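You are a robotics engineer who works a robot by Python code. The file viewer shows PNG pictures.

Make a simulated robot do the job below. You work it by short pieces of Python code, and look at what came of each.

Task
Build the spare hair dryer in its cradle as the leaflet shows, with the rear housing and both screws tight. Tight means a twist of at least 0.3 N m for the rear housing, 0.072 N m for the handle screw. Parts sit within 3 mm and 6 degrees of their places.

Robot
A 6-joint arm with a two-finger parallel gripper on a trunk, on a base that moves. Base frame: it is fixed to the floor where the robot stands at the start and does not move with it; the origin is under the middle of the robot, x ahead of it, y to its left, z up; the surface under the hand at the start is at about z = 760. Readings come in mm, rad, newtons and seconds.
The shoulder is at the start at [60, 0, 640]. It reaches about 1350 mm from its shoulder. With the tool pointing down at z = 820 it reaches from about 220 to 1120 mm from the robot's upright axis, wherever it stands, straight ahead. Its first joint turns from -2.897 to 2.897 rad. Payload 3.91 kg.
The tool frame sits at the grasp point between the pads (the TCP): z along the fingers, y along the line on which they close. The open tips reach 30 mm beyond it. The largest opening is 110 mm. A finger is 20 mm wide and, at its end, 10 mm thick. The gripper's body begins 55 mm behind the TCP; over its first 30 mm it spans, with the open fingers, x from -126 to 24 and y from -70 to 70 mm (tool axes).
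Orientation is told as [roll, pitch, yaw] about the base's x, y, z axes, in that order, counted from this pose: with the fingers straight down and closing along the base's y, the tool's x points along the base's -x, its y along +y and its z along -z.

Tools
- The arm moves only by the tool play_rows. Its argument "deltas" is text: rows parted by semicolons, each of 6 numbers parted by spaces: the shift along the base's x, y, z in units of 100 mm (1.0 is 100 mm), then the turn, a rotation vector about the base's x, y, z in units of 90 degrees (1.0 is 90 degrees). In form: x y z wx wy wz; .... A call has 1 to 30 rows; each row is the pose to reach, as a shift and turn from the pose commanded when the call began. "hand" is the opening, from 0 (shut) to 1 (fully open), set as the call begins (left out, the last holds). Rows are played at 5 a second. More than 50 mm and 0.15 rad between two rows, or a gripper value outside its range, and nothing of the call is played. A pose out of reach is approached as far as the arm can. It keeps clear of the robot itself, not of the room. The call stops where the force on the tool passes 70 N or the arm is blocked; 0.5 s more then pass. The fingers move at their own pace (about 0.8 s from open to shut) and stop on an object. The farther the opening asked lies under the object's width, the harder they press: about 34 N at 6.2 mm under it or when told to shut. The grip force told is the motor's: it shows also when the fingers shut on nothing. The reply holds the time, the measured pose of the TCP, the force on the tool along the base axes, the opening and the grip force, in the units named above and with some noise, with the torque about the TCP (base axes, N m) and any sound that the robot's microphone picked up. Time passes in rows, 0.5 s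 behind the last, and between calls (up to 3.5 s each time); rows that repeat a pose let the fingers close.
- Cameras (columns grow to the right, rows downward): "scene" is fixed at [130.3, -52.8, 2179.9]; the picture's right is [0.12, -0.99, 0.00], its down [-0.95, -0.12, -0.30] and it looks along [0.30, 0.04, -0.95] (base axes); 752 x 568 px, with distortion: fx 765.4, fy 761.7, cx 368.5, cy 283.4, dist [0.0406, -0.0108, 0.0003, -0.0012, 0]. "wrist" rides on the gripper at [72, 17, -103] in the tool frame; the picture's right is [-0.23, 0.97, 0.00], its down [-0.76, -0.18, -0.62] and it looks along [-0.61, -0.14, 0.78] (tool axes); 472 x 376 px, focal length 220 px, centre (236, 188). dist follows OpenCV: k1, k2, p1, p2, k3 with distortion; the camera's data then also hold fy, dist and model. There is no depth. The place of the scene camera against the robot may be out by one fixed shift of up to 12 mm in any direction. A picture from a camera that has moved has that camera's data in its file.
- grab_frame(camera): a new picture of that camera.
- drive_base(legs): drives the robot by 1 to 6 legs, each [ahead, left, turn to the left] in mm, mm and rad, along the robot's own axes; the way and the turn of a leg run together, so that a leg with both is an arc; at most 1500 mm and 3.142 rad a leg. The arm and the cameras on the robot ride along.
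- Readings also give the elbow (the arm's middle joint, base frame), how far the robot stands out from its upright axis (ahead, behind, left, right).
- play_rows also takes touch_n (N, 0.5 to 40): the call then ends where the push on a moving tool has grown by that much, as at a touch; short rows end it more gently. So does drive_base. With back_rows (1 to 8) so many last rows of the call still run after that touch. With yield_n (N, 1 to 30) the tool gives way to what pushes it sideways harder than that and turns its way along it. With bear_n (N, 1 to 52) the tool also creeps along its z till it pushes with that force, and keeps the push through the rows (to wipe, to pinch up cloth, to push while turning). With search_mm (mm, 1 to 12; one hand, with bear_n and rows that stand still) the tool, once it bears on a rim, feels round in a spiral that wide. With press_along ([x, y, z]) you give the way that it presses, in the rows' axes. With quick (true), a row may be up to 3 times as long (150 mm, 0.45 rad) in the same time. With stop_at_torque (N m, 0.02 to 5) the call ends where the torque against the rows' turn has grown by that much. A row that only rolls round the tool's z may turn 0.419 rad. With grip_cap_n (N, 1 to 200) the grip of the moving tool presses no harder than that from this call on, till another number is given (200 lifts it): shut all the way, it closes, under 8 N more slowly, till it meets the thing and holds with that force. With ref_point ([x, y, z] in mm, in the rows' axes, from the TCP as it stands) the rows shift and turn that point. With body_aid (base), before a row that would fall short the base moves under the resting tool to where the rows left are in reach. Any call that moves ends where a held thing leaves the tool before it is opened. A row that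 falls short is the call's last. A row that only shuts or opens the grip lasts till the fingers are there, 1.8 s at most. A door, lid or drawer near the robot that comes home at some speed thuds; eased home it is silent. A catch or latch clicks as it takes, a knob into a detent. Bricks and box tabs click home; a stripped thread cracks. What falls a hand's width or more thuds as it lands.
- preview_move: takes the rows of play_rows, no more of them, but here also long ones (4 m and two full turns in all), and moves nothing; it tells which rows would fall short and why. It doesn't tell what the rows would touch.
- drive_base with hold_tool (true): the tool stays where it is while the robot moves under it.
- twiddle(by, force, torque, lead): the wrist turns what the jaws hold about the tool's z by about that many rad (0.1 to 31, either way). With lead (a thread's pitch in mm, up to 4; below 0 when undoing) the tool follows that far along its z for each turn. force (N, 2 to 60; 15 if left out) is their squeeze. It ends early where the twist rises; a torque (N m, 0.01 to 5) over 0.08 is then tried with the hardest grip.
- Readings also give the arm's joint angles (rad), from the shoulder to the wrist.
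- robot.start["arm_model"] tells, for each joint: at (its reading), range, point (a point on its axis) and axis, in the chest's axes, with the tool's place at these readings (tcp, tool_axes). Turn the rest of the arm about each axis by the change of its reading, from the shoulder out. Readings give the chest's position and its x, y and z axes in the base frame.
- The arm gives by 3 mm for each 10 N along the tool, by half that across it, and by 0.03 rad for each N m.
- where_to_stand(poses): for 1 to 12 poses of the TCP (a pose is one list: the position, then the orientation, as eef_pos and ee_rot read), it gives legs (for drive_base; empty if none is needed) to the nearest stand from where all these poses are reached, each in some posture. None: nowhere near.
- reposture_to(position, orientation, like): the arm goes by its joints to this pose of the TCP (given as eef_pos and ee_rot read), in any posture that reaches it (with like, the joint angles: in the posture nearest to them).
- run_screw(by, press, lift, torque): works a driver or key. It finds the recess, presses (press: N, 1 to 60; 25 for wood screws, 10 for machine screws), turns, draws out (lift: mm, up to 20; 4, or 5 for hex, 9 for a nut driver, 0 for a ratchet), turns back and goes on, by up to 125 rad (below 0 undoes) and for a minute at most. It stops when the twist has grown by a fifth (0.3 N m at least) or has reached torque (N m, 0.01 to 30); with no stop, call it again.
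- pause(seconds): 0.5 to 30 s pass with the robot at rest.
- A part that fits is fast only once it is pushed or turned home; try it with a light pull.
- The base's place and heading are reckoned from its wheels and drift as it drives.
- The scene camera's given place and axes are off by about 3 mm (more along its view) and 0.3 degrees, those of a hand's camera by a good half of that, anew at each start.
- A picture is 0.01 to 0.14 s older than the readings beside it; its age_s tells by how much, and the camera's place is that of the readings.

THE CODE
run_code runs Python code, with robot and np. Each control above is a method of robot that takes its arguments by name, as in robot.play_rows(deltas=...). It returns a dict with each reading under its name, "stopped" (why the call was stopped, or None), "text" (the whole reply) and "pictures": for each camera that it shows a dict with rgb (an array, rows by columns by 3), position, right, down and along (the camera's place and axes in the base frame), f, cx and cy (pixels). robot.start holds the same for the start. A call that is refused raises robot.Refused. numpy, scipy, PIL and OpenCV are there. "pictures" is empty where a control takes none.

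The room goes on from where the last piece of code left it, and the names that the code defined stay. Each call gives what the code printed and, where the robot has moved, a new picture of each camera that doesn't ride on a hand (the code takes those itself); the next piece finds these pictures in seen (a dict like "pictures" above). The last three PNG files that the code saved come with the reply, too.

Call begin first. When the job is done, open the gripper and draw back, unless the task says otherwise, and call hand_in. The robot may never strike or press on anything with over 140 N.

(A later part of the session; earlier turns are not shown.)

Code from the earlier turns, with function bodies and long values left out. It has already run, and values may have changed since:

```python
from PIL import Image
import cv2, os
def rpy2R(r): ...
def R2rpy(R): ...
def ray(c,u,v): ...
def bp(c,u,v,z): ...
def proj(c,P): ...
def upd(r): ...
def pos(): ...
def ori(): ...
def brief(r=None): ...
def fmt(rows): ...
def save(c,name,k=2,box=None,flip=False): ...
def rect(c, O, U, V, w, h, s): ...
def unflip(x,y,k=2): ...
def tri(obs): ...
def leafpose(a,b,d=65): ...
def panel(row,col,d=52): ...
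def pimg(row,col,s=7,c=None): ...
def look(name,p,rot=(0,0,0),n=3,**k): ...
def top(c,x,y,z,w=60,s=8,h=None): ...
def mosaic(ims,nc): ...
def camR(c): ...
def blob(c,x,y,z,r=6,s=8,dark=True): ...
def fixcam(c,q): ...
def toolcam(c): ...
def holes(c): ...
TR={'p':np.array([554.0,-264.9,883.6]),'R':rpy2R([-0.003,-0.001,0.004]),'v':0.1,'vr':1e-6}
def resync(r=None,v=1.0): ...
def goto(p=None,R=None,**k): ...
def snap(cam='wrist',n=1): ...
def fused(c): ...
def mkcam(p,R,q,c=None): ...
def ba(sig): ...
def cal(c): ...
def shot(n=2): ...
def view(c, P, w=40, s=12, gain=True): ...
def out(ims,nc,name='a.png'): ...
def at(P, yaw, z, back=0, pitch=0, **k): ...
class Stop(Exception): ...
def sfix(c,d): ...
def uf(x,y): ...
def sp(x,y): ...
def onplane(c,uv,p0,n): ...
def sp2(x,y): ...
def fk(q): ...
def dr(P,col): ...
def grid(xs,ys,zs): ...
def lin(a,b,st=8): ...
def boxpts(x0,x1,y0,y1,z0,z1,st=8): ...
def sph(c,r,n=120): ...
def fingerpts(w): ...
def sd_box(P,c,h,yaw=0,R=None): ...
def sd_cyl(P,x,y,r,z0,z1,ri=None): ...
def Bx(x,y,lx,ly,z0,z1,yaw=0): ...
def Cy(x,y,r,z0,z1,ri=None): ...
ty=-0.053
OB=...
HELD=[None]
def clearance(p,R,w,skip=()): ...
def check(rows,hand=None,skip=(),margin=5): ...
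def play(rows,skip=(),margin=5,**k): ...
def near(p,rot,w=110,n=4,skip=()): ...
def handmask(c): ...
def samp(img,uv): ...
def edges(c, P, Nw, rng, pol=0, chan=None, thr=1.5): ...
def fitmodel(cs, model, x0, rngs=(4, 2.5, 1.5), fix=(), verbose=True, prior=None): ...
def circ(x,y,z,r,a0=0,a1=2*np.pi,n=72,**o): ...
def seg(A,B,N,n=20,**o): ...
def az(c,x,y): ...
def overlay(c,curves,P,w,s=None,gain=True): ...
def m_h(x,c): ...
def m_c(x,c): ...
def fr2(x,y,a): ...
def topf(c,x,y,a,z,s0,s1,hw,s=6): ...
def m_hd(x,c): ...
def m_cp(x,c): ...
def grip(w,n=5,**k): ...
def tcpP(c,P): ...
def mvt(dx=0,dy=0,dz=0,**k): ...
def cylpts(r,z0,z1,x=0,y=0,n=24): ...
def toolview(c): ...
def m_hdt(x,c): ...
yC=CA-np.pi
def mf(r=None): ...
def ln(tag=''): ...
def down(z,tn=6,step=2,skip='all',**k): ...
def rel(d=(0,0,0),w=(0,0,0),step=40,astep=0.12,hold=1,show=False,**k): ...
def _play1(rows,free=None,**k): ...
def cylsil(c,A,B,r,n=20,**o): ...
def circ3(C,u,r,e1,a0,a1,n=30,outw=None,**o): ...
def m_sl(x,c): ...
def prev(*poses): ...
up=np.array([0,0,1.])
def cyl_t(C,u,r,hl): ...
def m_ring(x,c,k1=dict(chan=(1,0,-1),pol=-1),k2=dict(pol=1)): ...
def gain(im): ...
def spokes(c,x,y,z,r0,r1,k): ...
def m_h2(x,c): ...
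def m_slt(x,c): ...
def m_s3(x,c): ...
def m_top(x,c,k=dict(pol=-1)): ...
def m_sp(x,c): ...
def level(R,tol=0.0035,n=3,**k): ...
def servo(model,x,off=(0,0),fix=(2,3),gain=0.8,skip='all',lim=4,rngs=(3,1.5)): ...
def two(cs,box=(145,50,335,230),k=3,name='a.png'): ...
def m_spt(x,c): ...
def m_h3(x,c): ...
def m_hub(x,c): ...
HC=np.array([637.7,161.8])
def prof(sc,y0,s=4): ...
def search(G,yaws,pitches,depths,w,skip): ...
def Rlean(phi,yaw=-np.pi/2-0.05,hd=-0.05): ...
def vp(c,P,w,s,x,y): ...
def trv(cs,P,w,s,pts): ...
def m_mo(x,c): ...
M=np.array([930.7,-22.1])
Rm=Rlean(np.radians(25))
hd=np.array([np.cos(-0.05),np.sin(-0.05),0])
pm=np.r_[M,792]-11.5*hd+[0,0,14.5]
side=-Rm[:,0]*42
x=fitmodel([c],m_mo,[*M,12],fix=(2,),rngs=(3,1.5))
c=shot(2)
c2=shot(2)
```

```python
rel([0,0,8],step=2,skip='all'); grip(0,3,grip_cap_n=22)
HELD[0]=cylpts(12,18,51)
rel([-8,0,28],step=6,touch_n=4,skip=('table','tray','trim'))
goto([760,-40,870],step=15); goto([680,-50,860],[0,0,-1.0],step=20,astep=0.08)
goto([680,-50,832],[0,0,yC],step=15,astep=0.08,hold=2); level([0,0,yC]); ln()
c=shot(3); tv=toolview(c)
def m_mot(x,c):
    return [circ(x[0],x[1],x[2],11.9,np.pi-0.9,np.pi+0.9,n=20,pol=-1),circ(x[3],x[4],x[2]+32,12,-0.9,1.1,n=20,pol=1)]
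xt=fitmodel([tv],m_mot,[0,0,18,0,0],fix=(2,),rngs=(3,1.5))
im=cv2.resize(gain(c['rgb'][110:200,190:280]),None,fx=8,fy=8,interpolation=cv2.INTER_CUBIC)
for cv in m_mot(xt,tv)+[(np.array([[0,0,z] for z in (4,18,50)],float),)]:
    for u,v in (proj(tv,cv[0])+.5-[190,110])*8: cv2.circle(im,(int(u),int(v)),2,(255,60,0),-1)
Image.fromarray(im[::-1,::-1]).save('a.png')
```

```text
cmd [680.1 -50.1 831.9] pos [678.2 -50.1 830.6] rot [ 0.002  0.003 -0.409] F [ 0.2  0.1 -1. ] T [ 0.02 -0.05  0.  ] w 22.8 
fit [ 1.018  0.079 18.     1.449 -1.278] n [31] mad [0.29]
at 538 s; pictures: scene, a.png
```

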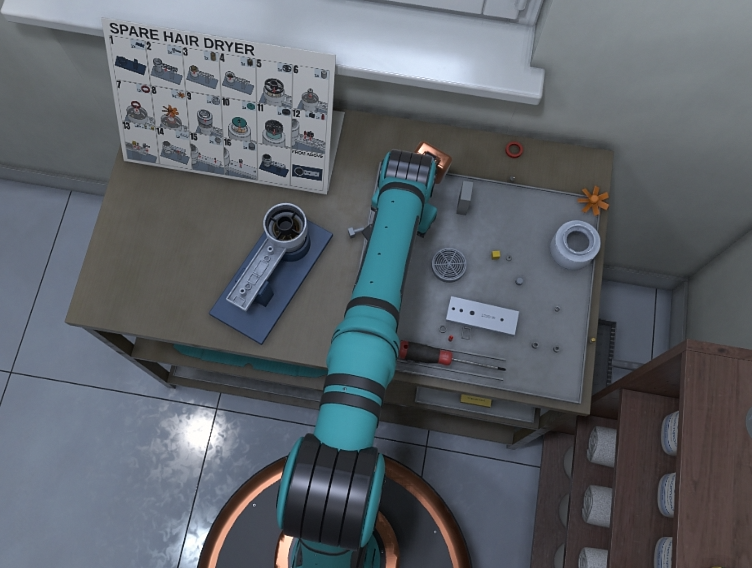

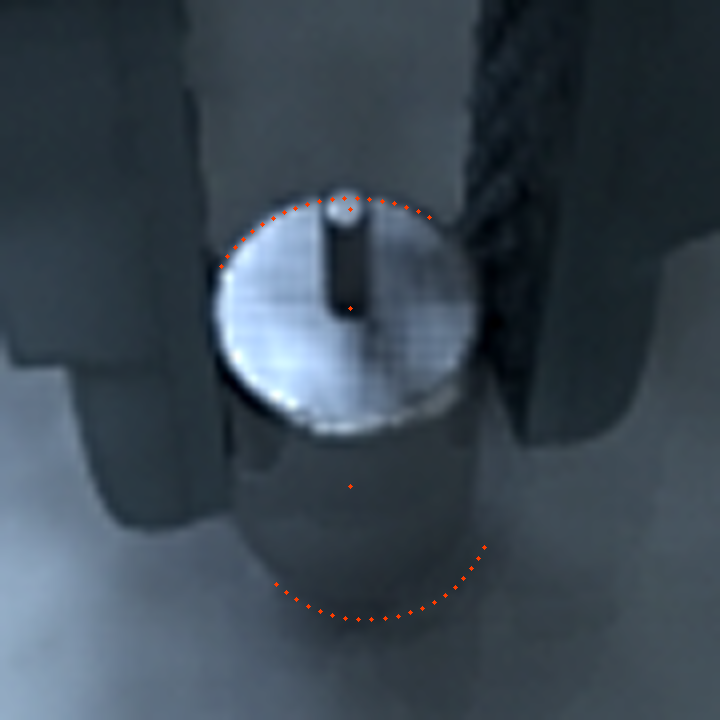

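```python
r=down(805,3,step=1.5); ln(); zt=TR['p'][2]
grip(34,5); ln(); HELD[0]=None
goto([*TR['p'][:2],798+23.5],hold=2,step=2); level([0,0,yC])
def m_mt(x,c): 
    a=az(c,x[0],x[1]); return [circ(x[0],x[1],x[2],11.8,a-1.2,a+1.2,n=24,pol=-1),circ(x[0],x[1],x[2]-32,12,a+2.0,a+4.3,n=24,pol=1)]+cylsil(c,[x[0],x[1],x[2]-30],[x[0],x[1],x[2]-8],12,pol=1)
c,e=servo(m_mt,[680,-50,798],fix=(2,))
grip(0,7,grip_cap_n=25); ln()
rel([0,0,15],step=3,skip='all',hold=2,show=True)
c2=shot(3); two([c,c2],(190,110,290,200),6)
```

```text
cmd [680.1 -50.1 819.3] pos [679.5 -50.7 819.3] rot [ 0.002  0.003 -0.41 ] F [0.5 0.4 0.8] T [0.04 0.   0.01] w 22.8 stopped in row 11: the force on the tool changed by as much as was ask
 cmd [680.1 -50.1 819.3] pos [679.3 -51.  819.1] rot [ 0.001  0.005 -0.41 ] F [0.2 0.  0.2] T [0. 0. 0.] w 33.7 
target in tool [-0.7  -0.73 23.08] world [680.5 -51.5]
 cmd [680.  -50.8 821.1] pos [680.5 -51.5 820.2] rot [-0.002 -0.007 -0.401] F [0.  0.1 0.7] T [ 0.02 -0.01  0.01] w 22.5 
 cmd [680.  -51.1 836.1] pos [679.9 -52.4 836. ] rot [-0.004 -0.005 -0.401] F [-0.   0.5 -0.3] T [ 0.   -0.01  0.01] w 22.5
at 550 s; pictures: scene, a.png
```

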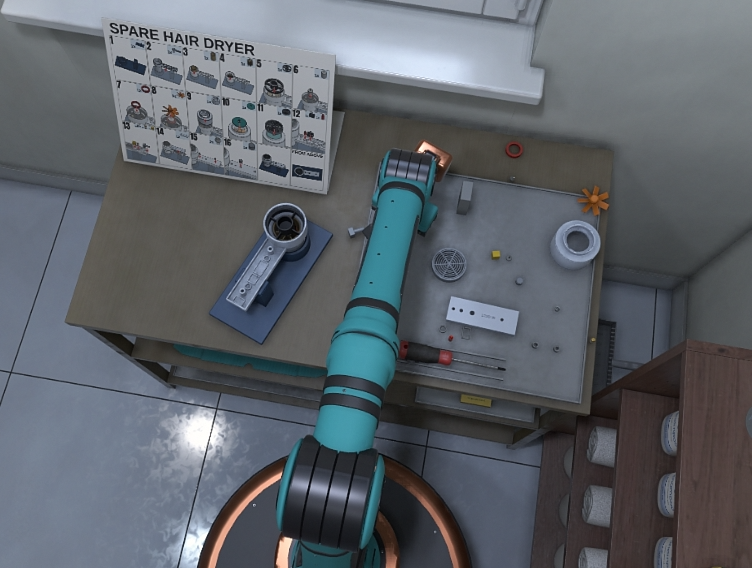

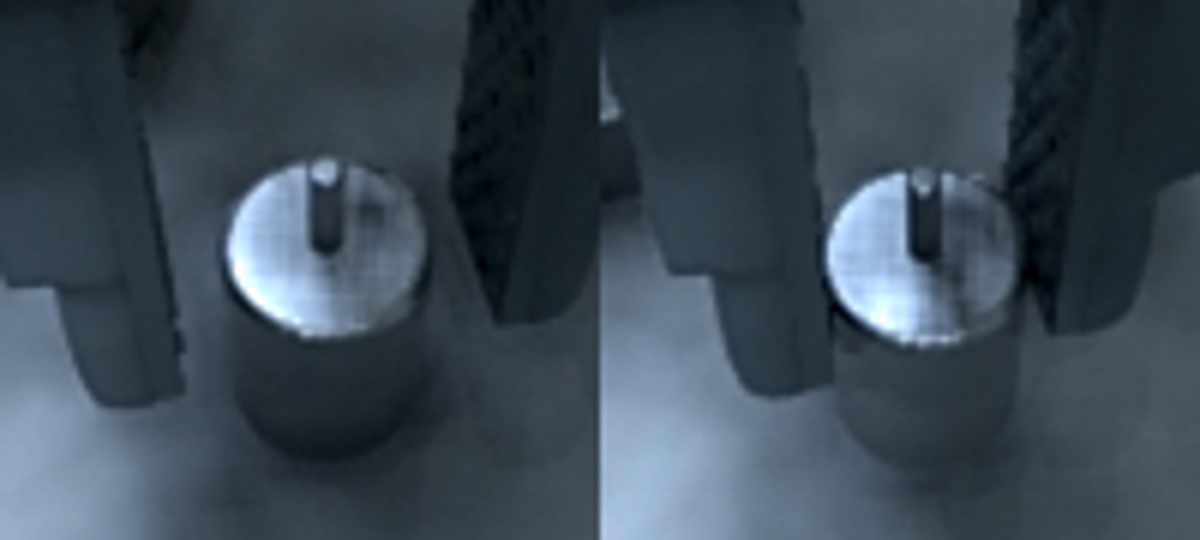

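```python
HELD[0]=cylpts(12,23,55)
xt=fitmodel([toolview(c2)],lambda x,c:[circ(x[0],x[1],22.5,11.8,np.pi-0.9,np.pi+0.9,n=20,pol=-1),circ(x[0],x[1],54.5,12,-0.9,1.1,n=20,pol=1)],[0,0],rngs=(2,1.5))
rel([0,0,125],step=25,skip=('tray',))
goto([*HC,958],[0,0,yC],step=30); goto([*HC,944],step=5,hold=2,skip=('housing',)); level([0,0,yC]); ln()
c,e=servo(m_h,[*HC,881.2,39.1,35.9],off=(0.3,0),fix=(2,3,4),gain=0.7)
c,e=servo(m_h,[*HC,881.2,39.1,35.9],off=(0.3,0),fix=(2,3,4),gain=0)
two([c],(145,50,335,230),4)
```

```text
fit [ 0.689 -0.615] n [29] mad [0.3]
 cmd [637.7 161.7 943.8] pos [637.6 161.4 942.7] rot [ 0.    -0.002 -0.403] F [-0.3 -0.2 -0.8] T [ 0.    0.02 -0.02] w 22.5 
target in tool [-0.51  0.67 62.3 ] world [637.6 162.1]
target in tool [ 0.09 -0.17 61.41] world [638.1 162. ]
at 556 s; pictures: scene, a.png
```

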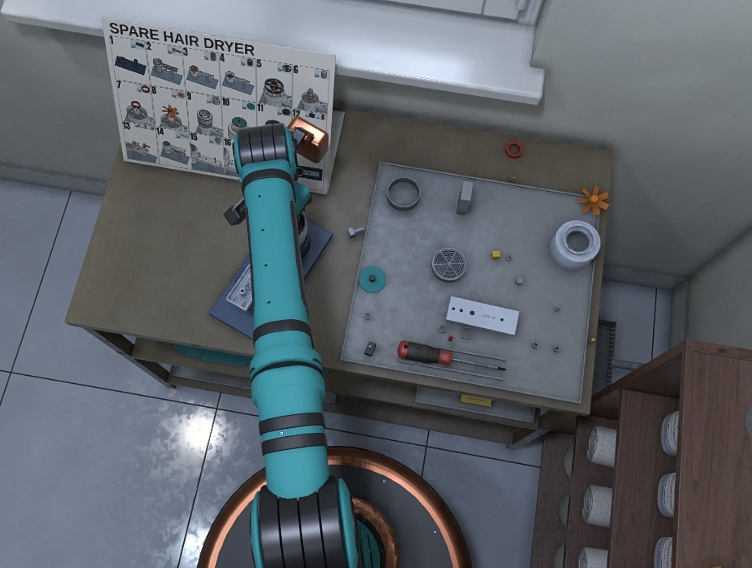

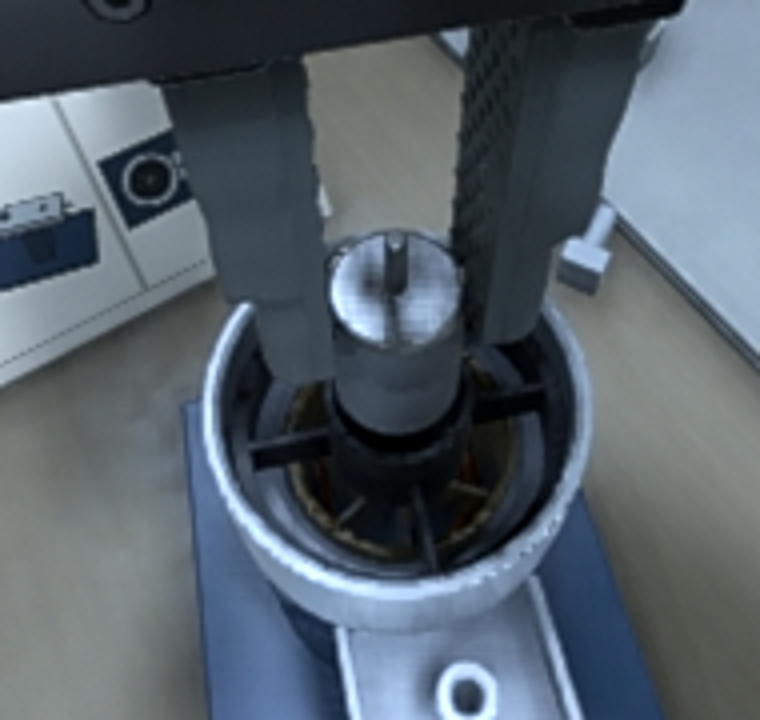

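```python
for z in (934,925,905):
    r=down(z,3.5,step=1.5); ln()
    if r['stopped']: break
c=shot(); two([c],(145,50,335,230),3)
```

```text
cmd [638.4 162.  934.1] pos [638.4 161.9 934.8] rot [ 0.    -0.002 -0.403] F [ 0.2  0.2 -0.8] T [ 0.   -0.01  0.03] w 22.5 
 cmd [638.5 162.1 925.1] pos [639.  162.9 925.4] rot [ 0.    -0.002 -0.403] F [ 0.7 -0.  -0.5] T [-0.04  0.01 -0.02] w 22.5 
 cmd [638.5 162.1 914.6] pos [637.7 164.1 914.6] rot [ 0.    -0.002 -0.403] F [ 1.3 -1.   1. ] T [-0.01  0.02  0.01] w 22.5 stopped in row 11: the force on the tool changed by as much as was ask
at 563 s; pictures: scene, a.png
```

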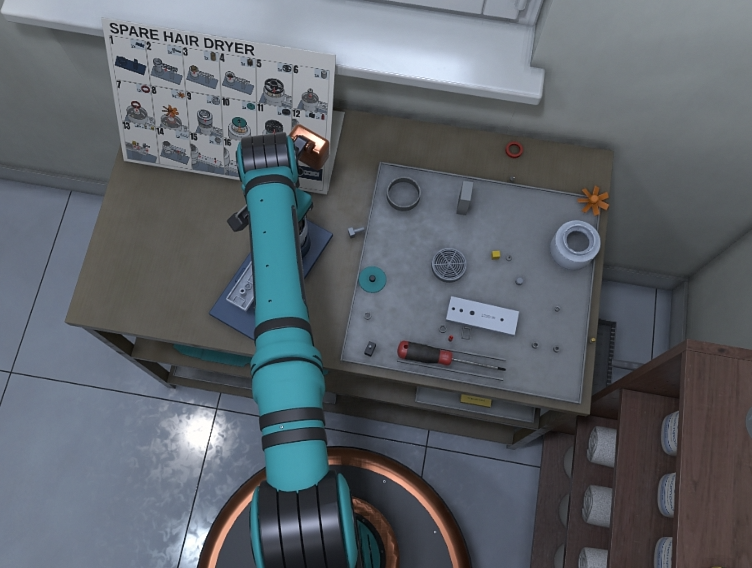

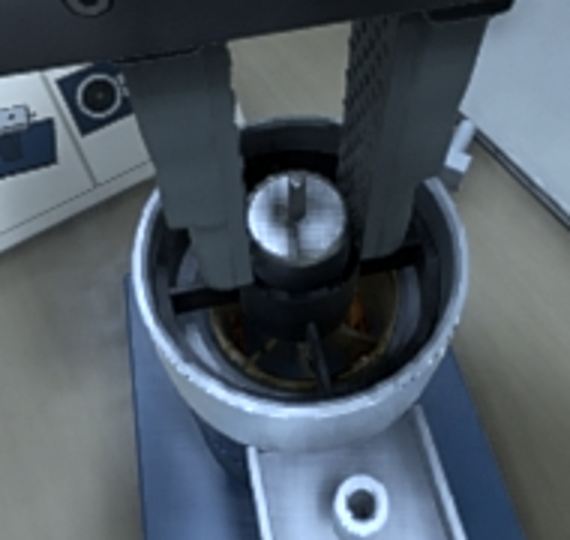

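```python
grip(32,5); HELD[0]=None; c=shot()
rel([0,0,3],skip='all',hold=2); grip(0,6); ln()
r=down(TR['p'][2]-7,10,step=1); ln()
c2=shot()
grip(34,5); rel([0,0,30],step=8,skip='all'); grip(60,4)
goto([*HC,940],hold=2); c3=shot(3)
two([c,c2,c3],(175,80,305,210),4)
OB['housing']=Cy(*HC,40,770,886); OB['motorin']=Cy(*HC,12,880,906)
OB['ring']=Cy(905.8,-259.7,17.5,760,767)
for o in search([905.8,-259.7,763],np.arange(-3.1,3.15,0.15),np.arange(-1.0,0.7,0.07),(26,),44,('ring','table'))[:60:4]: print(o)
```

```text
cmd [638.5 162.2 917.6] pos [638.7 162.7 917.6] rot [-0.002  0.004 -0.404] F [-0.1  0.2  0.2] T [0.06 0.03 0.  ] w 22.8 
 cmd [638.5 162.2 917.6] pos [637.9 160.8 917.6] rot [ 0.004  0.    -0.404] F [-0.9  1.   1. ] T [ 0.02  0.   -0.03] w 22.8 stopped in row 6: the force on the tool changed by as much as was aske
(8.2, np.float64(-0.1), np.float64(-0.86), 26, [('tray', 8.2, [92, 18, -98]), ('sill', 8.9, [-127, 37, -99])])
(4.7, np.float64(0.35), np.float64(-0.86), 26, [('wall', 4.7, [-127, -37, -42]), ('sill', 7.4, [-127, -14, -107])])
(2.2, np.float64(0.05), np.float64(-0.79), 26, [('sill', 2.2, [-127, -14, -107]), ('wall', 3.4, [-127, -37, -42])])
(0.5, np.float64(-0.25), np.float64(-0.79), 26, [('wall', 0.5, [-127, 37, -42]), ('sill', 2.2, [-127, 0, -107])])
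(-0.2, np.float64(-1.3), np.float64(-0.93), 26, [('sill', -0.2, [-113, 16, -142]), ('wall', 1.4, [-25, 66, -55])])
(-1.0, np.float64(0.2), np.float64(-0.79), 26, [('wall', -1.0, [-127, -37, -42]), ('sill', 2.2, [-127, -14, -107])])
(-2.4, np.float64(1.1), np.float64(-0.79), 26, [('wall', -2.4, [-127, -37, -42]), ('sill', 2.2, [-127, -22, -107])])
(-2.7, np.float64(-0.1), np.float64(-0.93), 26, [('tray', -2.7, [92, 18, -98]), ('hpost', 14.1, [25, 66, -102])])
(-2.7, np.float64(0.5), np.float64(-0.93), 26, [('tray', -2.7, [92, 18, -98]), ('wall', 10.4, [-127, -37, -42])])
(-2.8, np.float64(-3.1), np.float64(0.4), 26, [('sill', -2.8, [85, 5, -143]), ('wall', 7.8, [97, 21, -105])])
(-2.8, np.float64(-2.5), np.float64(0.4), 26, [('sill', -2.8, [85, 5, -143]), ('wall', 1.9, [93, 30, -107])])
(-2.8, np.float64(3.05), np.float64(0.4), 26, [('sill', -2.8, [85, 5, -143]), ('tray', 10.2, [-127, -37, -42])])
(-3.2, np.float64(-2.8), np.float64(0.47), 26, [('sill', -3.2, [85, 5, -143]), ('tray', 0.1, [-127, -37, -42])])
(-3.2, np.float64(-2.2), np.float64(0.47), 26, [('sill', -3.2, [85, 5, -143]), ('trim', -1.4, [-127, 0, -42])])
(-4.2, np.float64(-0.1), np.float64(-0.72), 26, [('wall', -4.2, [-127, 37, -42]), ('sill', 2.3, [-127, -14, -107])])
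at 574 s; pictures: scene, a.png
```

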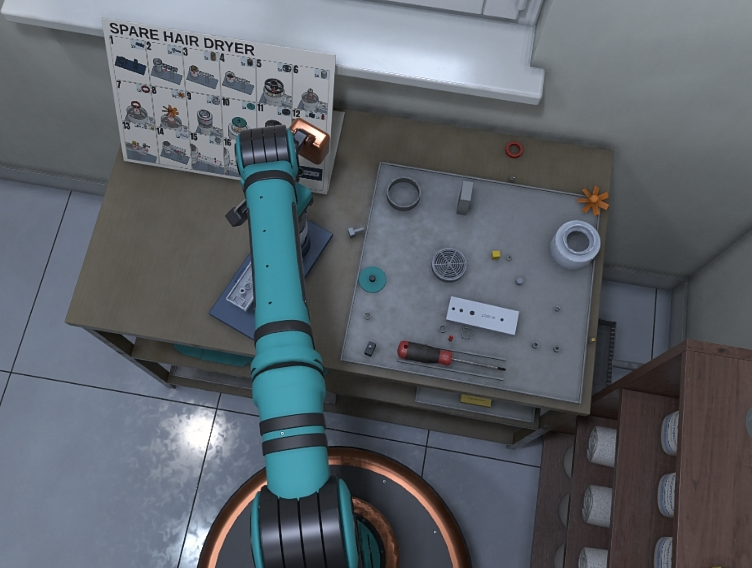

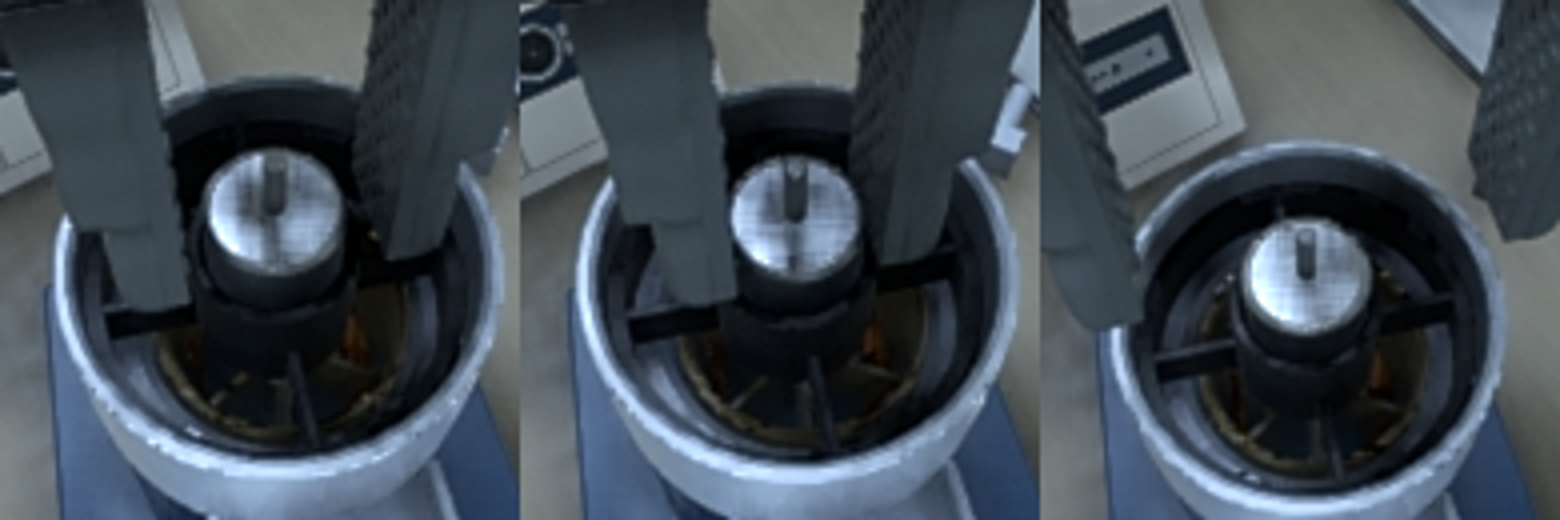

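```python
goto([660,60,960],[0,0,0]); goto([760,-260,930],[0,0,0])
RV=[]
for p,rot in (([800,-260,850],[0,0,0]),([820,-300,850],[0,0,1.2]),([830,-300,860],[0,0,2.2]),([830,-230,850],[0,0,-1.6])):
    print(near(p,rot,60,2))
    goto(p,rot,hold=2,margin=10); RV.append(shot(3))
def m_rr(x,c):
    a=az(c,x[0],x[1]); k=dict(chan=(1,-1,0)); return [circ(x[0],x[1],x[2],x[3],a-1.4,a+1.4,n=30,pol=-1,**k),circ(x[0],x[1],760.3,x[3],a+1.8,a+4.5,n=30,pol=-1,**k),circ(x[0],x[1],x[2],x[4],a+2,a+4.3,n=30,pol=1,**k)]
xr=fitmodel(RV,m_rr,[905.8,-259.7,766,17,12.5],rngs=(3,2,1.5))
out([overlay(c,m_rr(xr,c),xr[:3],50,7) for c in RV]+[view(c,[835,-258.5,767],25,14) for c in RV],4)
```

```text
[('sill', -12.3, [-113, 5, -118]), ('wall', 24.9, [-127, -37, -107])]
Traceback (most recent call last):
  File "code66", line 6, in <module>
    goto(p,rot,hold=2,margin=10); RV.append(shot(3))
    ~~~~^^^^^^^^^^^^^^^^^^^^^^^^
  File "code16", line 32, in goto
    return rel(d,w,**k)
  File "code30", line 16, in rel
    r=play(rows,**k)
  File "code23", line 59, in play
    if bad: raise Stop('would collide: %s'%bad)
            ^^^^^^^^^^^^^^^^^^^^^^^^^^^^^^^^^^^
Stop: would collide: {'sill': (np.float64(-15.1), array([-127.,   37., -107.]), array([ 796., -260.,  859.]))}
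at 578 s; pictures: scene
```

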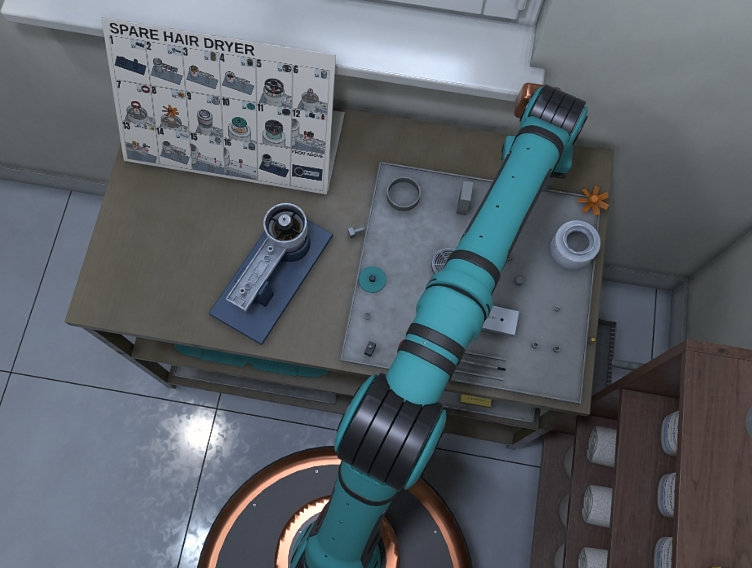

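```python
goto([730,-240,930]); goto([740,-240,900],[0,0,-1.62])
RV=[]
def tryviews(lst,w=60,margin=10,n=3,**k):
    o=[]
    for p,rot in lst:
        try: goto(p,rot,hold=2,margin=margin,**k); o.append(shot(n))
        except Stop as e:
            if 'would' in str(e): print('skipped',p,e)
            else: raise
    return o
RV=tryviews([([815,-245,835],Rlean(0.1)),([860,-235,822],Rlean(0.55)),([865,-280,822],Rlean(0.55))],touch_n=4)
goto([760,-250,860],Rlean(0.3)); goto([735,-255,850],[0,-0.3,-0.1]); 
RV+=tryviews([([770,-256,835],[0,-0.6,-0.1]),([830,-254,812],[0,-0.86,-0.1])],touch_n=4)
def m_rr(x,c):
    a=az(c,x[0],x[1]); k=dict(chan=(1,-1,0)); return [circ(x[0],x[1],x[2],x[3],a-1.4,a+1.4,n=30,pol=-1,**k),circ(x[0],x[1],760.3,x[3],a+1.8,a+4.5,n=30,pol=-1,**k),circ(x[0],x[1],x[2],x[4],a+2,a+4.3,n=30,pol=1,**k)]
xr=fitmodel(RV[:3],m_rr,[905.8,-259.7,766,17,12.5],rngs=(3,2,1.5))
out([overlay(c,m_rr(xr,c),xr[:3],50,6) for c in RV]+[view(c,[835,-258.5,767],25,12) for c in RV],len(RV))
```

```text
skipped [860, -235, 822] would collide: {'trim': (np.float64(7.7), array([ 10., -40.,  30.]), array([ 854., -236.,  824.]))}
skipped [865, -280, 822] would collide: {'screwC': (np.float64(6.8), array([ 10., -40.,  30.]), array([ 859., -276.,  824.]))}
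skipped [830, -254, 812] would collide: {'hpost': (np.float64(3.8), array([ 25.,  66., -64.]), array([ 830., -254.,  812.]))}
fit [ 903.316 -258.527  768.403   16.249   12.298] n [90, 90] mad [0.1, 0.1]
at 593 s; pictures: scene, a.png
```

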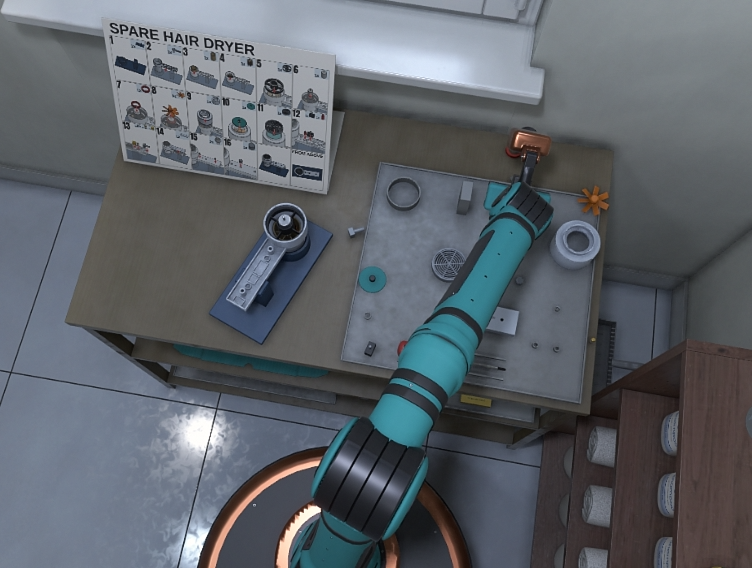

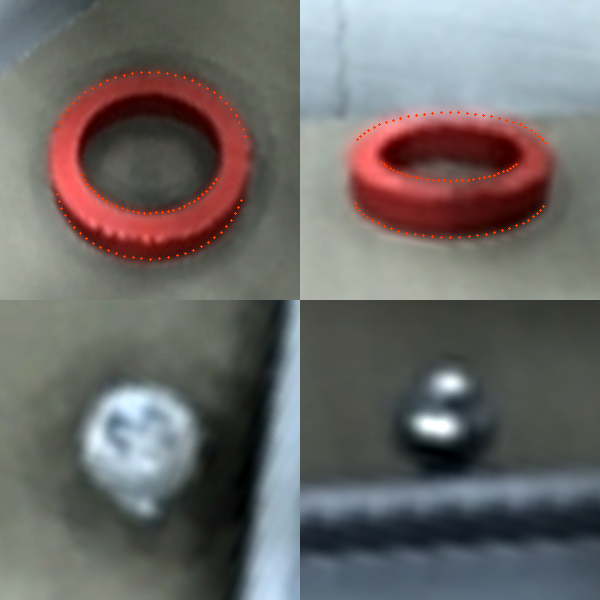

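```python
OB['ring']=Cy(*xr[:2],16.3,760,768.4)
o=[]
for yw in np.arange(-0.5,0.5,0.1):
    for th in np.arange(0.8,1.1,0.03):
        R=rpy2R([0,-th,yw]); p=np.r_[xr[:2],761.2]-R@np.array([9,0,29.5]); h=np.array([np.cos(yw),np.sin(yw),0])
        n=near(p,R,43,2,('ring','table')); n2=[near(p-h*a+[0,0,b],R,43,1,('ring','table'))[0][:2] for a,b in ((25,2),(40,13),(60,15),(90,25))]
        o.append((min([n[0][1]]+[k[1] for k in n2]),round(yw,2),round(th,2),[k[:2] for k in n],n2))
for k in sorted(o,key=lambda a:-a[0])[:6]: print(k)
```

```text
(7.3, np.float64(-0.0), np.float64(0.89), [('sill', 7.3), ('tray', 11.0)], [('tray', 13.0), ('hpost', 14.5), ('trim', 10.5), ('hpost', 14.9)])
(6.4, np.float64(-0.0), np.float64(0.92), [('tray', 6.4), ('sill', 11.1)], [('tray', 8.4), ('hpost', 14.5), ('cap', 10.1), ('hpost', 14.8)])
(6.4, np.float64(0.1), np.float64(0.92), [('tray', 6.4), ('sill', 10.5)], [('tray', 8.4), ('screwC', 18.8), ('trim', 8.8), ('rear', 11.7)])
(6.3, np.float64(0.1), np.float64(0.89), [('sill', 6.3), ('tray', 11.0)], [('tray', 13.0), ('screwC', 19.3), ('trim', 8.9), ('rear', 14.4)])
(5.8, np.float64(0.2), np.float64(0.92), [('tray', 6.4), ('sill', 9.2)], [('tray', 8.4), ('screwC', 15.2), ('screwC', 5.8), ('rear', 9.0)])
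(5.6, np.float64(0.2), np.float64(0.89), [('sill', 5.6), ('tray', 11.0)], [('tray', 13.0), ('screwC', 15.7), ('screwC', 5.8), ('rear', 12.1)])
at 593 s; pictures: none, as the robot has not moved
```

```python
thr=0.9; Rr=rpy2R([0,-thr,0]); pr=np.r_[xr[:2],761.2]-Rr@np.array([9,0,29.5]); hx=np.array([1.,0,0])
grip(43,4)
goto([790,-258,832],Rr,astep=0.06,touch_n=4)
for a,b in ((90,28),(60,18),(40,13),(22,5)):
    goto(pr-hx*a+[0,0,b],Rr,touch_n=3,step=6,margin=4,skip=('table',))
rel(hold=2,skip='all'); level(Rr); ln()
c=shot(3); x=fitmodel([c],m_rr,xr,fix=(2,3,4),rngs=(3,1.5)); print(tcpP(c,x[:3]), Rr.T@(xr[:3]-TR['p']))
goto(pr+[0,0,2.5],touch_n=3,step=3,margin=3,skip=('table',),hold=2); ln()
c2=shot(3); x=fitmodel([c2],m_rr,xr,fix=(2,3,4),rngs=(3,1.5)); print(tcpP(c2,x[:3]), Rr.T@(xr[:3]-TR['p']))
two([c,c2],(170,110,300,200),5)
```

```text
cmd [ 863.8 -258.5  791.6] pos [ 866.2 -258.3  791.3] rot [ 0.004 -0.895 -0.002] F [-0.1 -0.2  0.1] T [ 0.01 -0.02 -0.01] w 42.4 
fit [ 900.918 -257.663  768.403   16.249   12.298] n [90] mad [0.2]
[-4.639  0.68  42.872] [-6.378 -0.05  45.337]
 cmd [ 885.9 -258.7  789.2] pos [ 886.7 -259.8  790. ] rot [ 0.004 -0.895 -0.002] F [-0.3  0.2 -0.3] T [ 0.01 -0.02  0.02] w 42.4 
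fit [ 900.58  -258.613  768.403   16.249   12.298] n [78] mad [0.19]
[ 7.367  0.539 24.223] [ 5.486  0.17  26.559]
at 608 s; pictures: scene, a.png
```

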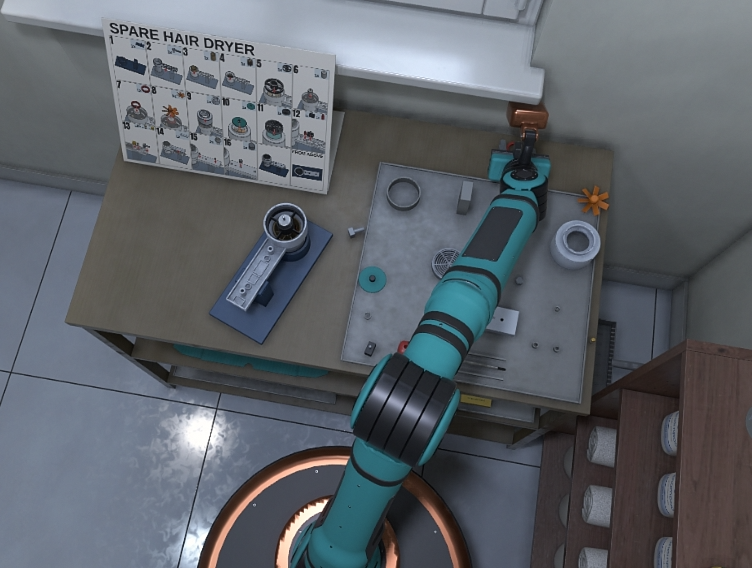

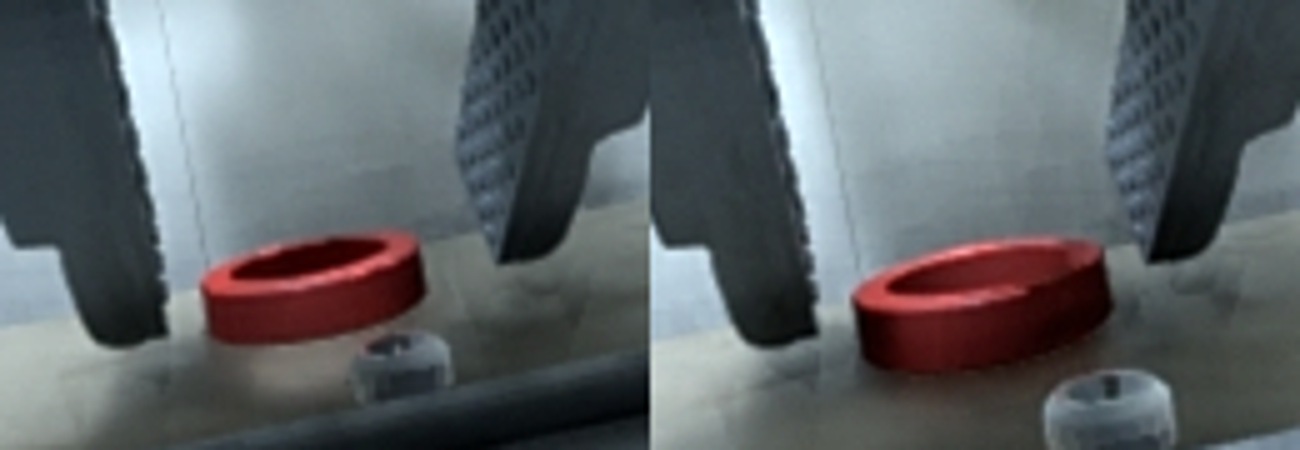

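```python
r=down(TR['p'][2]-6,2,step=1); ln()
rel([0,0,1.0],skip='all',hold=2); grip(0,8,grip_cap_n=12); ln()
c=shot()
rel([-8,0,4],step=2,skip='all',hold=2); ln(); c2=shot()
two([c,c2],(170,110,300,200),5)
```

```text
cmd [ 885.9 -258.7  787.3] pos [ 887.1 -257.4  787.3] rot [ 0.004 -0.895 -0.002] F [ 0.9 -0.8 -0.4] T [-0.03  0.03 -0.01] w 42.4 stopped in row 6: the force on the tool changed by as much as was aske
 cmd [ 886.2 -258.4  788.1] pos [ 887.9 -260.4  787.4] rot [-0.001 -0.894  0.002] F [-0.   0.2  0.3] T [ 0.01 -0.03 -0.03] w 33.6 
 cmd [ 878.5 -258.6  792.1] pos [ 879.6 -259.4  792. ] rot [-0.001 -0.892  0.002] F [ 0.1 -0.4  0.1] T [ 0.01  0.   -0.01] w 33.6
at 614 s; pictures: scene, a.png
```

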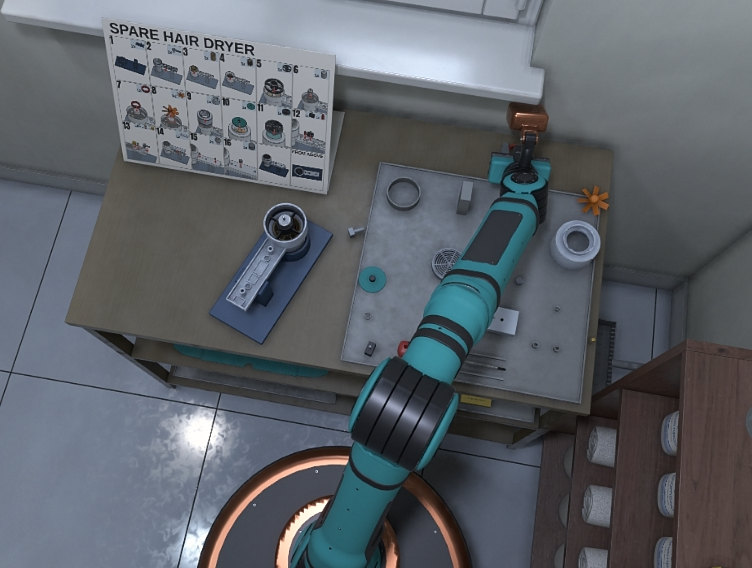

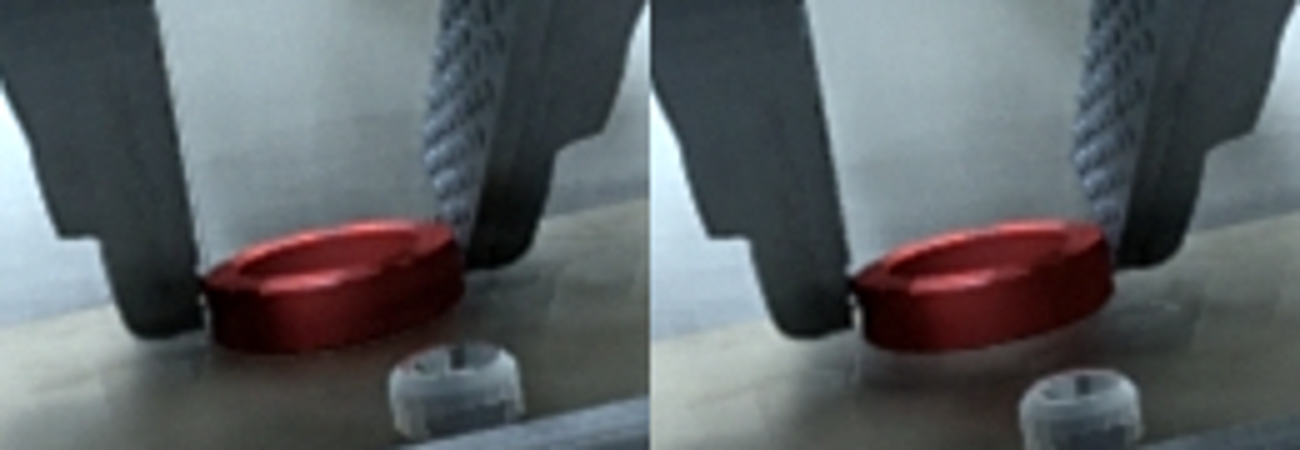

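```python
del OB['ring']
HELD[0]=cyl_t(Rr.T@(np.r_[xr[:2],764.3]-np.array([886.8,-258.5,787.8])),Rr.T@up,17,4)
rel([-14,0,11],step=3,touch_n=3,margin=3,skip=('table',)); rel([-22,0,14],step=4,touch_n=3,margin=4); rel([-50,0,35],step=6,touch_n=3,margin=4)
rel([-60,0,70],step=20); goto([640,-100,960],step=30); goto([640,400,960],step=35); goto([665,400,800],step=30,hold=2); ln()
r=down(780,2,step=1); ln()
grip(48,5); HELD[0]=None
rel([-8,0,40],step=6,skip='all'); RG=np.array([665+16.5,400]); OB['ring']=Cy(*RG,17,760,768.4)
goto([*RG,850],[0,0,0.8]); RV=[shot(3)]; goto([*RG,830],[0,0,yC],hold=2); RV.append(shot(3))
xr=fitmodel(RV,m_rr,[*RG,768.3,17,12.3],rngs=(6,3,1.5))
out([overlay(c,m_rr(xr,c),xr[:3],50,8) for c in RV],2)
```

```text
cmd [664.9 399.8 800.3] pos [664.4 399.1 801.3] rot [-0.005 -0.896  0.003] F [ 0.   0.3 -0.1] T [-0.01 -0.04  0.01] w 33.6 
 cmd [664.9 399.8 788.3] pos [664.6 399.2 788.3] rot [-0.005 -0.896  0.003] F [ 0.8 -0.1  0.2] T [ 0.01  0.03 -0.04] w 33.6 stopped in row 16: the force on the tool changed by as much as was ask
fit [681.709 398.911 769.508  16.112  12.422] n [90, 90] mad [0.21, 0.2]
at 643 s; pictures: scene, a.png
```

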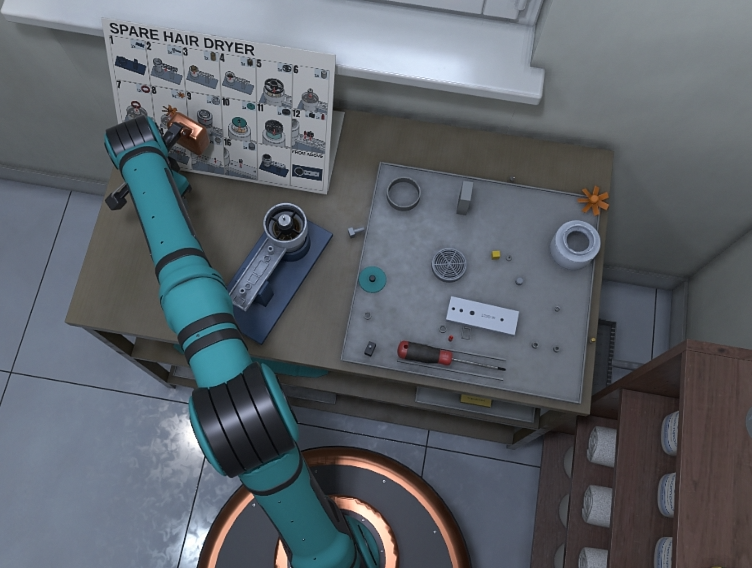

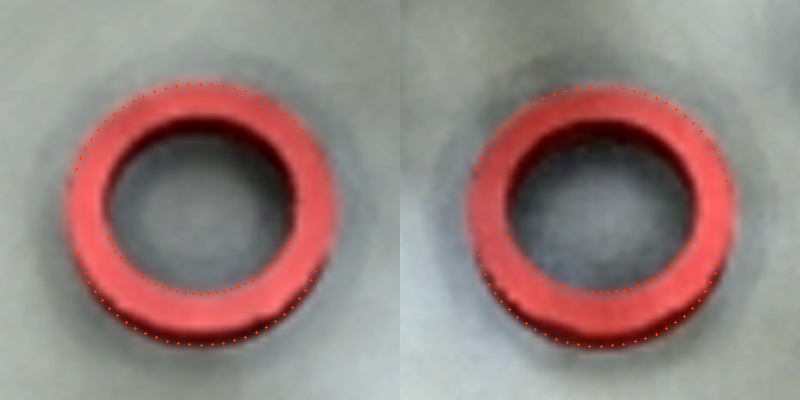

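```python
grip(44,4)
goto([*xr[:2],794],[0,0,yC],touch_n=3,step=5,skip=('ring','table'),hold=2); level([0,0,yC])
c,e=servo(m_rr,[*xr[:2],768.5,16.3,12.3],fix=(2,3,4))
r=down(787,2,step=1); ln(); rel([0,0,1.2],skip='all',hold=2)
grip(0,8,grip_cap_n=25); ln()
del OB['ring']; HELD[0]=cylpts(17,23,31.3)
rel([0,0,20],step=4,skip='all',hold=2); c2=shot(3)
def m_rrt(x,c):
    k=dict(chan=(1,-1,0)); return [circ(x[0],x[1],23,16.3,np.pi-1,np.pi+1,n=30,pol=-1,**k),circ(x[0],x[1],31.2,16.3,-0.9,1.1,n=30,pol=-1,**k),circ(x[0],x[1],23,12.3,-1,1.2,n=30,pol=1,**k)]
xt=fitmodel([toolview(c2)],m_rrt,[0,0],rngs=(2,1.5))
rel([-20,0,140],step=30); goto([*HC,955],[0,0,yC],step=30); goto([*HC,930],step=5,hold=2,skip=('housing','motorin')); level([0,0,yC]); ln()
c3,e=servo(m_h,[*HC,881.2,39.1,35.9],off=xt,fix=(2,3,4),gain=0.7)
c3,e=servo(m_h,[*HC,881.2,39.1,35.9],off=xt,fix=(2,3,4),gain=0)
two([c2,c3],(165,80,315,210),4)
```

```text
Traceback (most recent call last):
  File "code72", line 3, in <module>
    goto([*xr[:2],794],[0,0,yC],touch_n=3,step=5,skip=('ring','table'),hold=2); level([0,0,yC])
    ~~~~^^^^^^^^^^^^^^^^^^^^^^^^^^^^^^^^^^^^^^^^^^^^^^^^^^^^^^^^^^^^^^^^^^^^^^
  File "code16", line 32, in goto
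    return rel(d,w,**k)
  File "code30", line 16, in rel
    r=play(rows,**k)
  File "code23", line 59, in play
    if bad: raise Stop('would collide: %s'%bad)
            ^^^^^^^^^^^^^^^^^^^^^^^^^^^^^^^^^^^
Stop: would collide: {'leaflet': (np.float64(-1.0), array([-127.,   37.,  -42.]), array([682., 399., 794.]))}
at 645 s; pictures: scene
```

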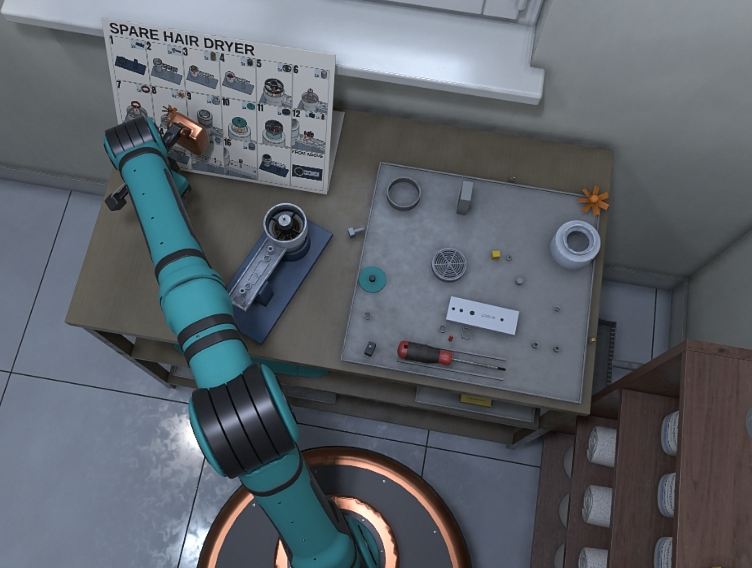

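```python
yr=-1.5
goto([*xr[:2],830],[0,0,yr])
goto([*xr[:2],794],[0,0,yr],touch_n=3,step=5,skip=('ring','table'),hold=2); level([0,0,yr])
c,e=servo(m_rr,[*xr[:2],768.5,16.3,12.3],fix=(2,3,4))
r=down(787,2,step=1); ln(); rel([0,0,1.2],skip='all',hold=2)
grip(0,8,grip_cap_n=25); ln()
del OB['ring']; HELD[0]=cylpts(17,23,31.3)
rel([0,0,20],step=4,skip='all',hold=2); c2=shot(3)
def m_rrt(x,c):
    k=dict(chan=(1,-1,0)); return [circ(x[0],x[1],23,16.3,np.pi-1,np.pi+1,n=30,pol=-1,**k),circ(x[0],x[1],31.2,16.3,-0.9,1.1,n=30,pol=-1,**k),circ(x[0],x[1],23,12.3,-1,1.2,n=30,pol=1,**k)]
xt=fitmodel([toolview(c2)],m_rrt,[0,0],rngs=(2,1.5))
rel([-20,0,140],step=30); goto([*HC,955],[0,0,yC],step=30); goto([*HC,930],step=5,hold=2,skip=('housing','motorin')); level([0,0,yC]); ln()
c3,e=servo(m_h,[*HC,881.2,39.1,35.9],off=xt,fix=(2,3,4),gain=0.7)
c3,e=servo(m_h,[*HC,881.2,39.1,35.9],off=xt,fix=(2,3,4),gain=0)
two([c2,c3],(165,80,315,210),4)
```

```text
target in tool [ 0.67 -0.09 24.47] world [681.6 399.3]
 cmd [681.1 399.4 790.6] pos [681.  398.7 790.6] rot [ 0.001  0.001 -1.499] F [0.7 0.8 0.8] T [-0.03  0.01  0.02] w 43.9 stopped in row 7: the force on the tool changed by as much as was aske
 cmd [681.3 399.1 791.6] pos [681.5 398.1 791.3] rot [ 0.     0.001 -1.499] F [0.2 0.  0. ] T [-0.04 -0.01  0.01] w 33.2 
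fit [-0.897 -0.183] n [90] mad [0.2]
 cmd [637.8 161.8 930.2] pos [638.2 161.6 931. ] rot [ 0.     0.    -0.409] F [ 0.3  0.  -0.4] T [ 0.02  0.01 -0.03] w 33.2 
target in tool [ 0.36  0.67 49.31] world [638.  162.3]
target in tool [-0.78  0.35 48.01] world [637.8 162.8]
at 666 s; pictures: scene, a.png
```

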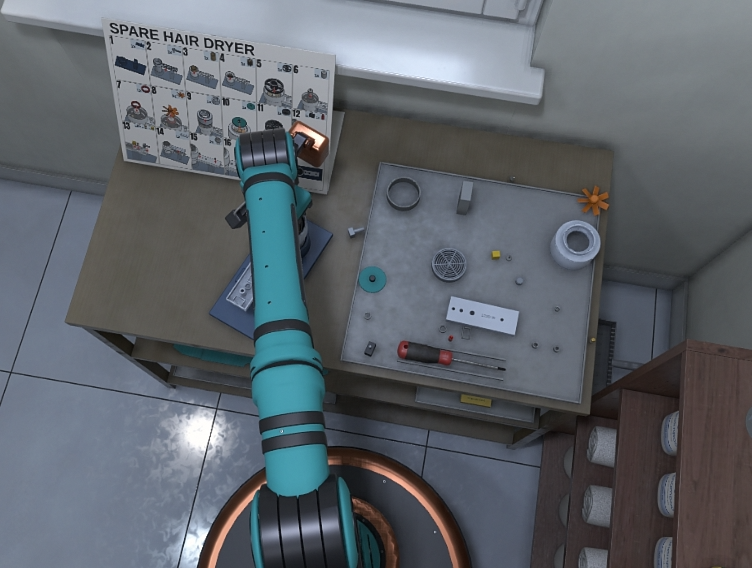

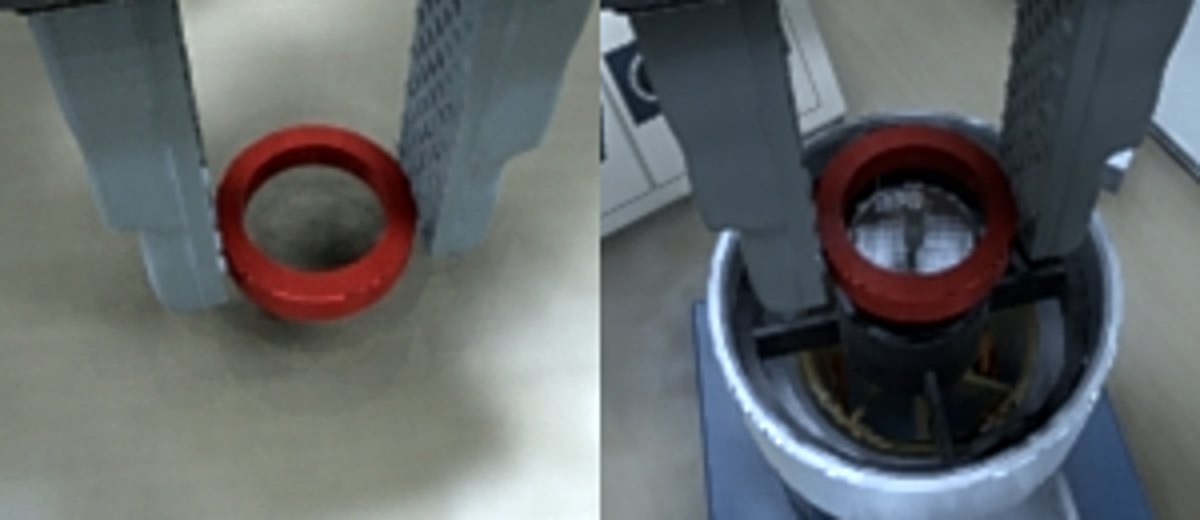

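```python
r=down(908,4,step=1); ln()
c=shot(); two([c],(165,80,315,210),4)
```

```text
cmd [637.2 162.8 922.2] pos [637.5 162.5 922.2] rot [-0.002  0.    -0.409] F [0.4 0.4 0.9] T [-0.03 -0.05  0.02] w 33.2 stopped in row 12: the force on the tool changed by as much as was ask
at 668 s; pictures: scene, a.png
```

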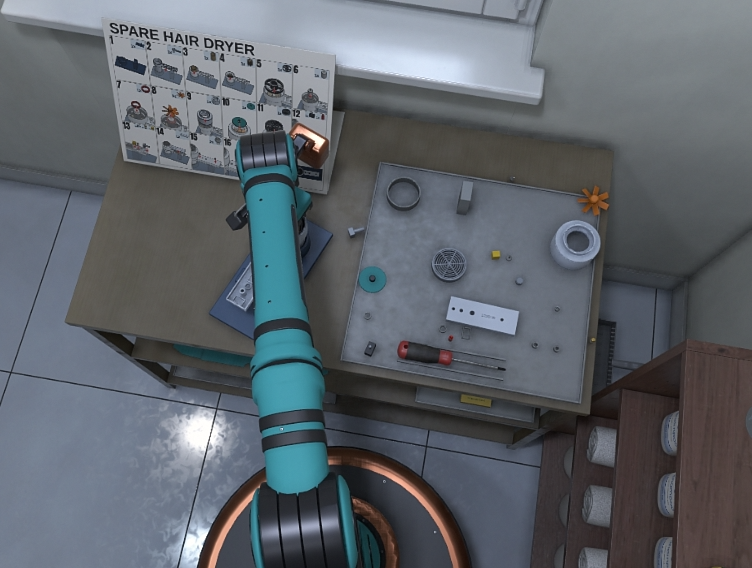

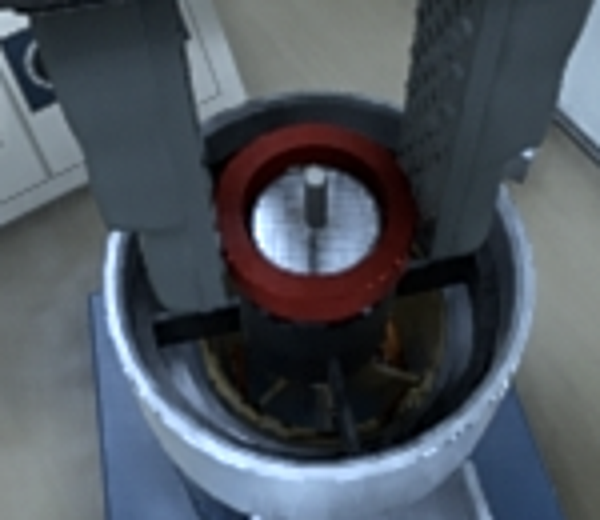

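```python
for i in range(4):
    r=rel([0,0,-1.2],hold=3,skip='all',free=False); ln()
    if mf()[2]>12: break
c=shot(); two([c],(165,80,315,210),4)
```

```text
cmd [637.2 162.8 921. ] pos [638.  162.1 920.7] rot [ 0.     0.    -0.409] F [0.2 0.1 1.8] T [-0.01  0.01  0.  ] w 33.2 
 cmd [637.2 162.8 919.8] pos [637.9 162.4 920.4] rot [ 0.     0.    -0.409] F [ 0.2 -0.  -0.1] T [-0.02 -0.02 -0.02] w 33.2 
 cmd [637.2 162.8 918.6] pos [635.7 162.7 919.9] rot [ 0.     0.    -0.409] F [0.1 0.3 0.1] T [ 0.   -0.01 -0.03] w 33.2 
 cmd [637.2 162.8 917.4] pos [637.6 163.4 917.1] rot [ 0.     0.    -0.409] F [-0.  -0.3 -0. ] T [-0.01 -0.03 -0.01] w 33.2
at 672 s; pictures: scene, a.png
```

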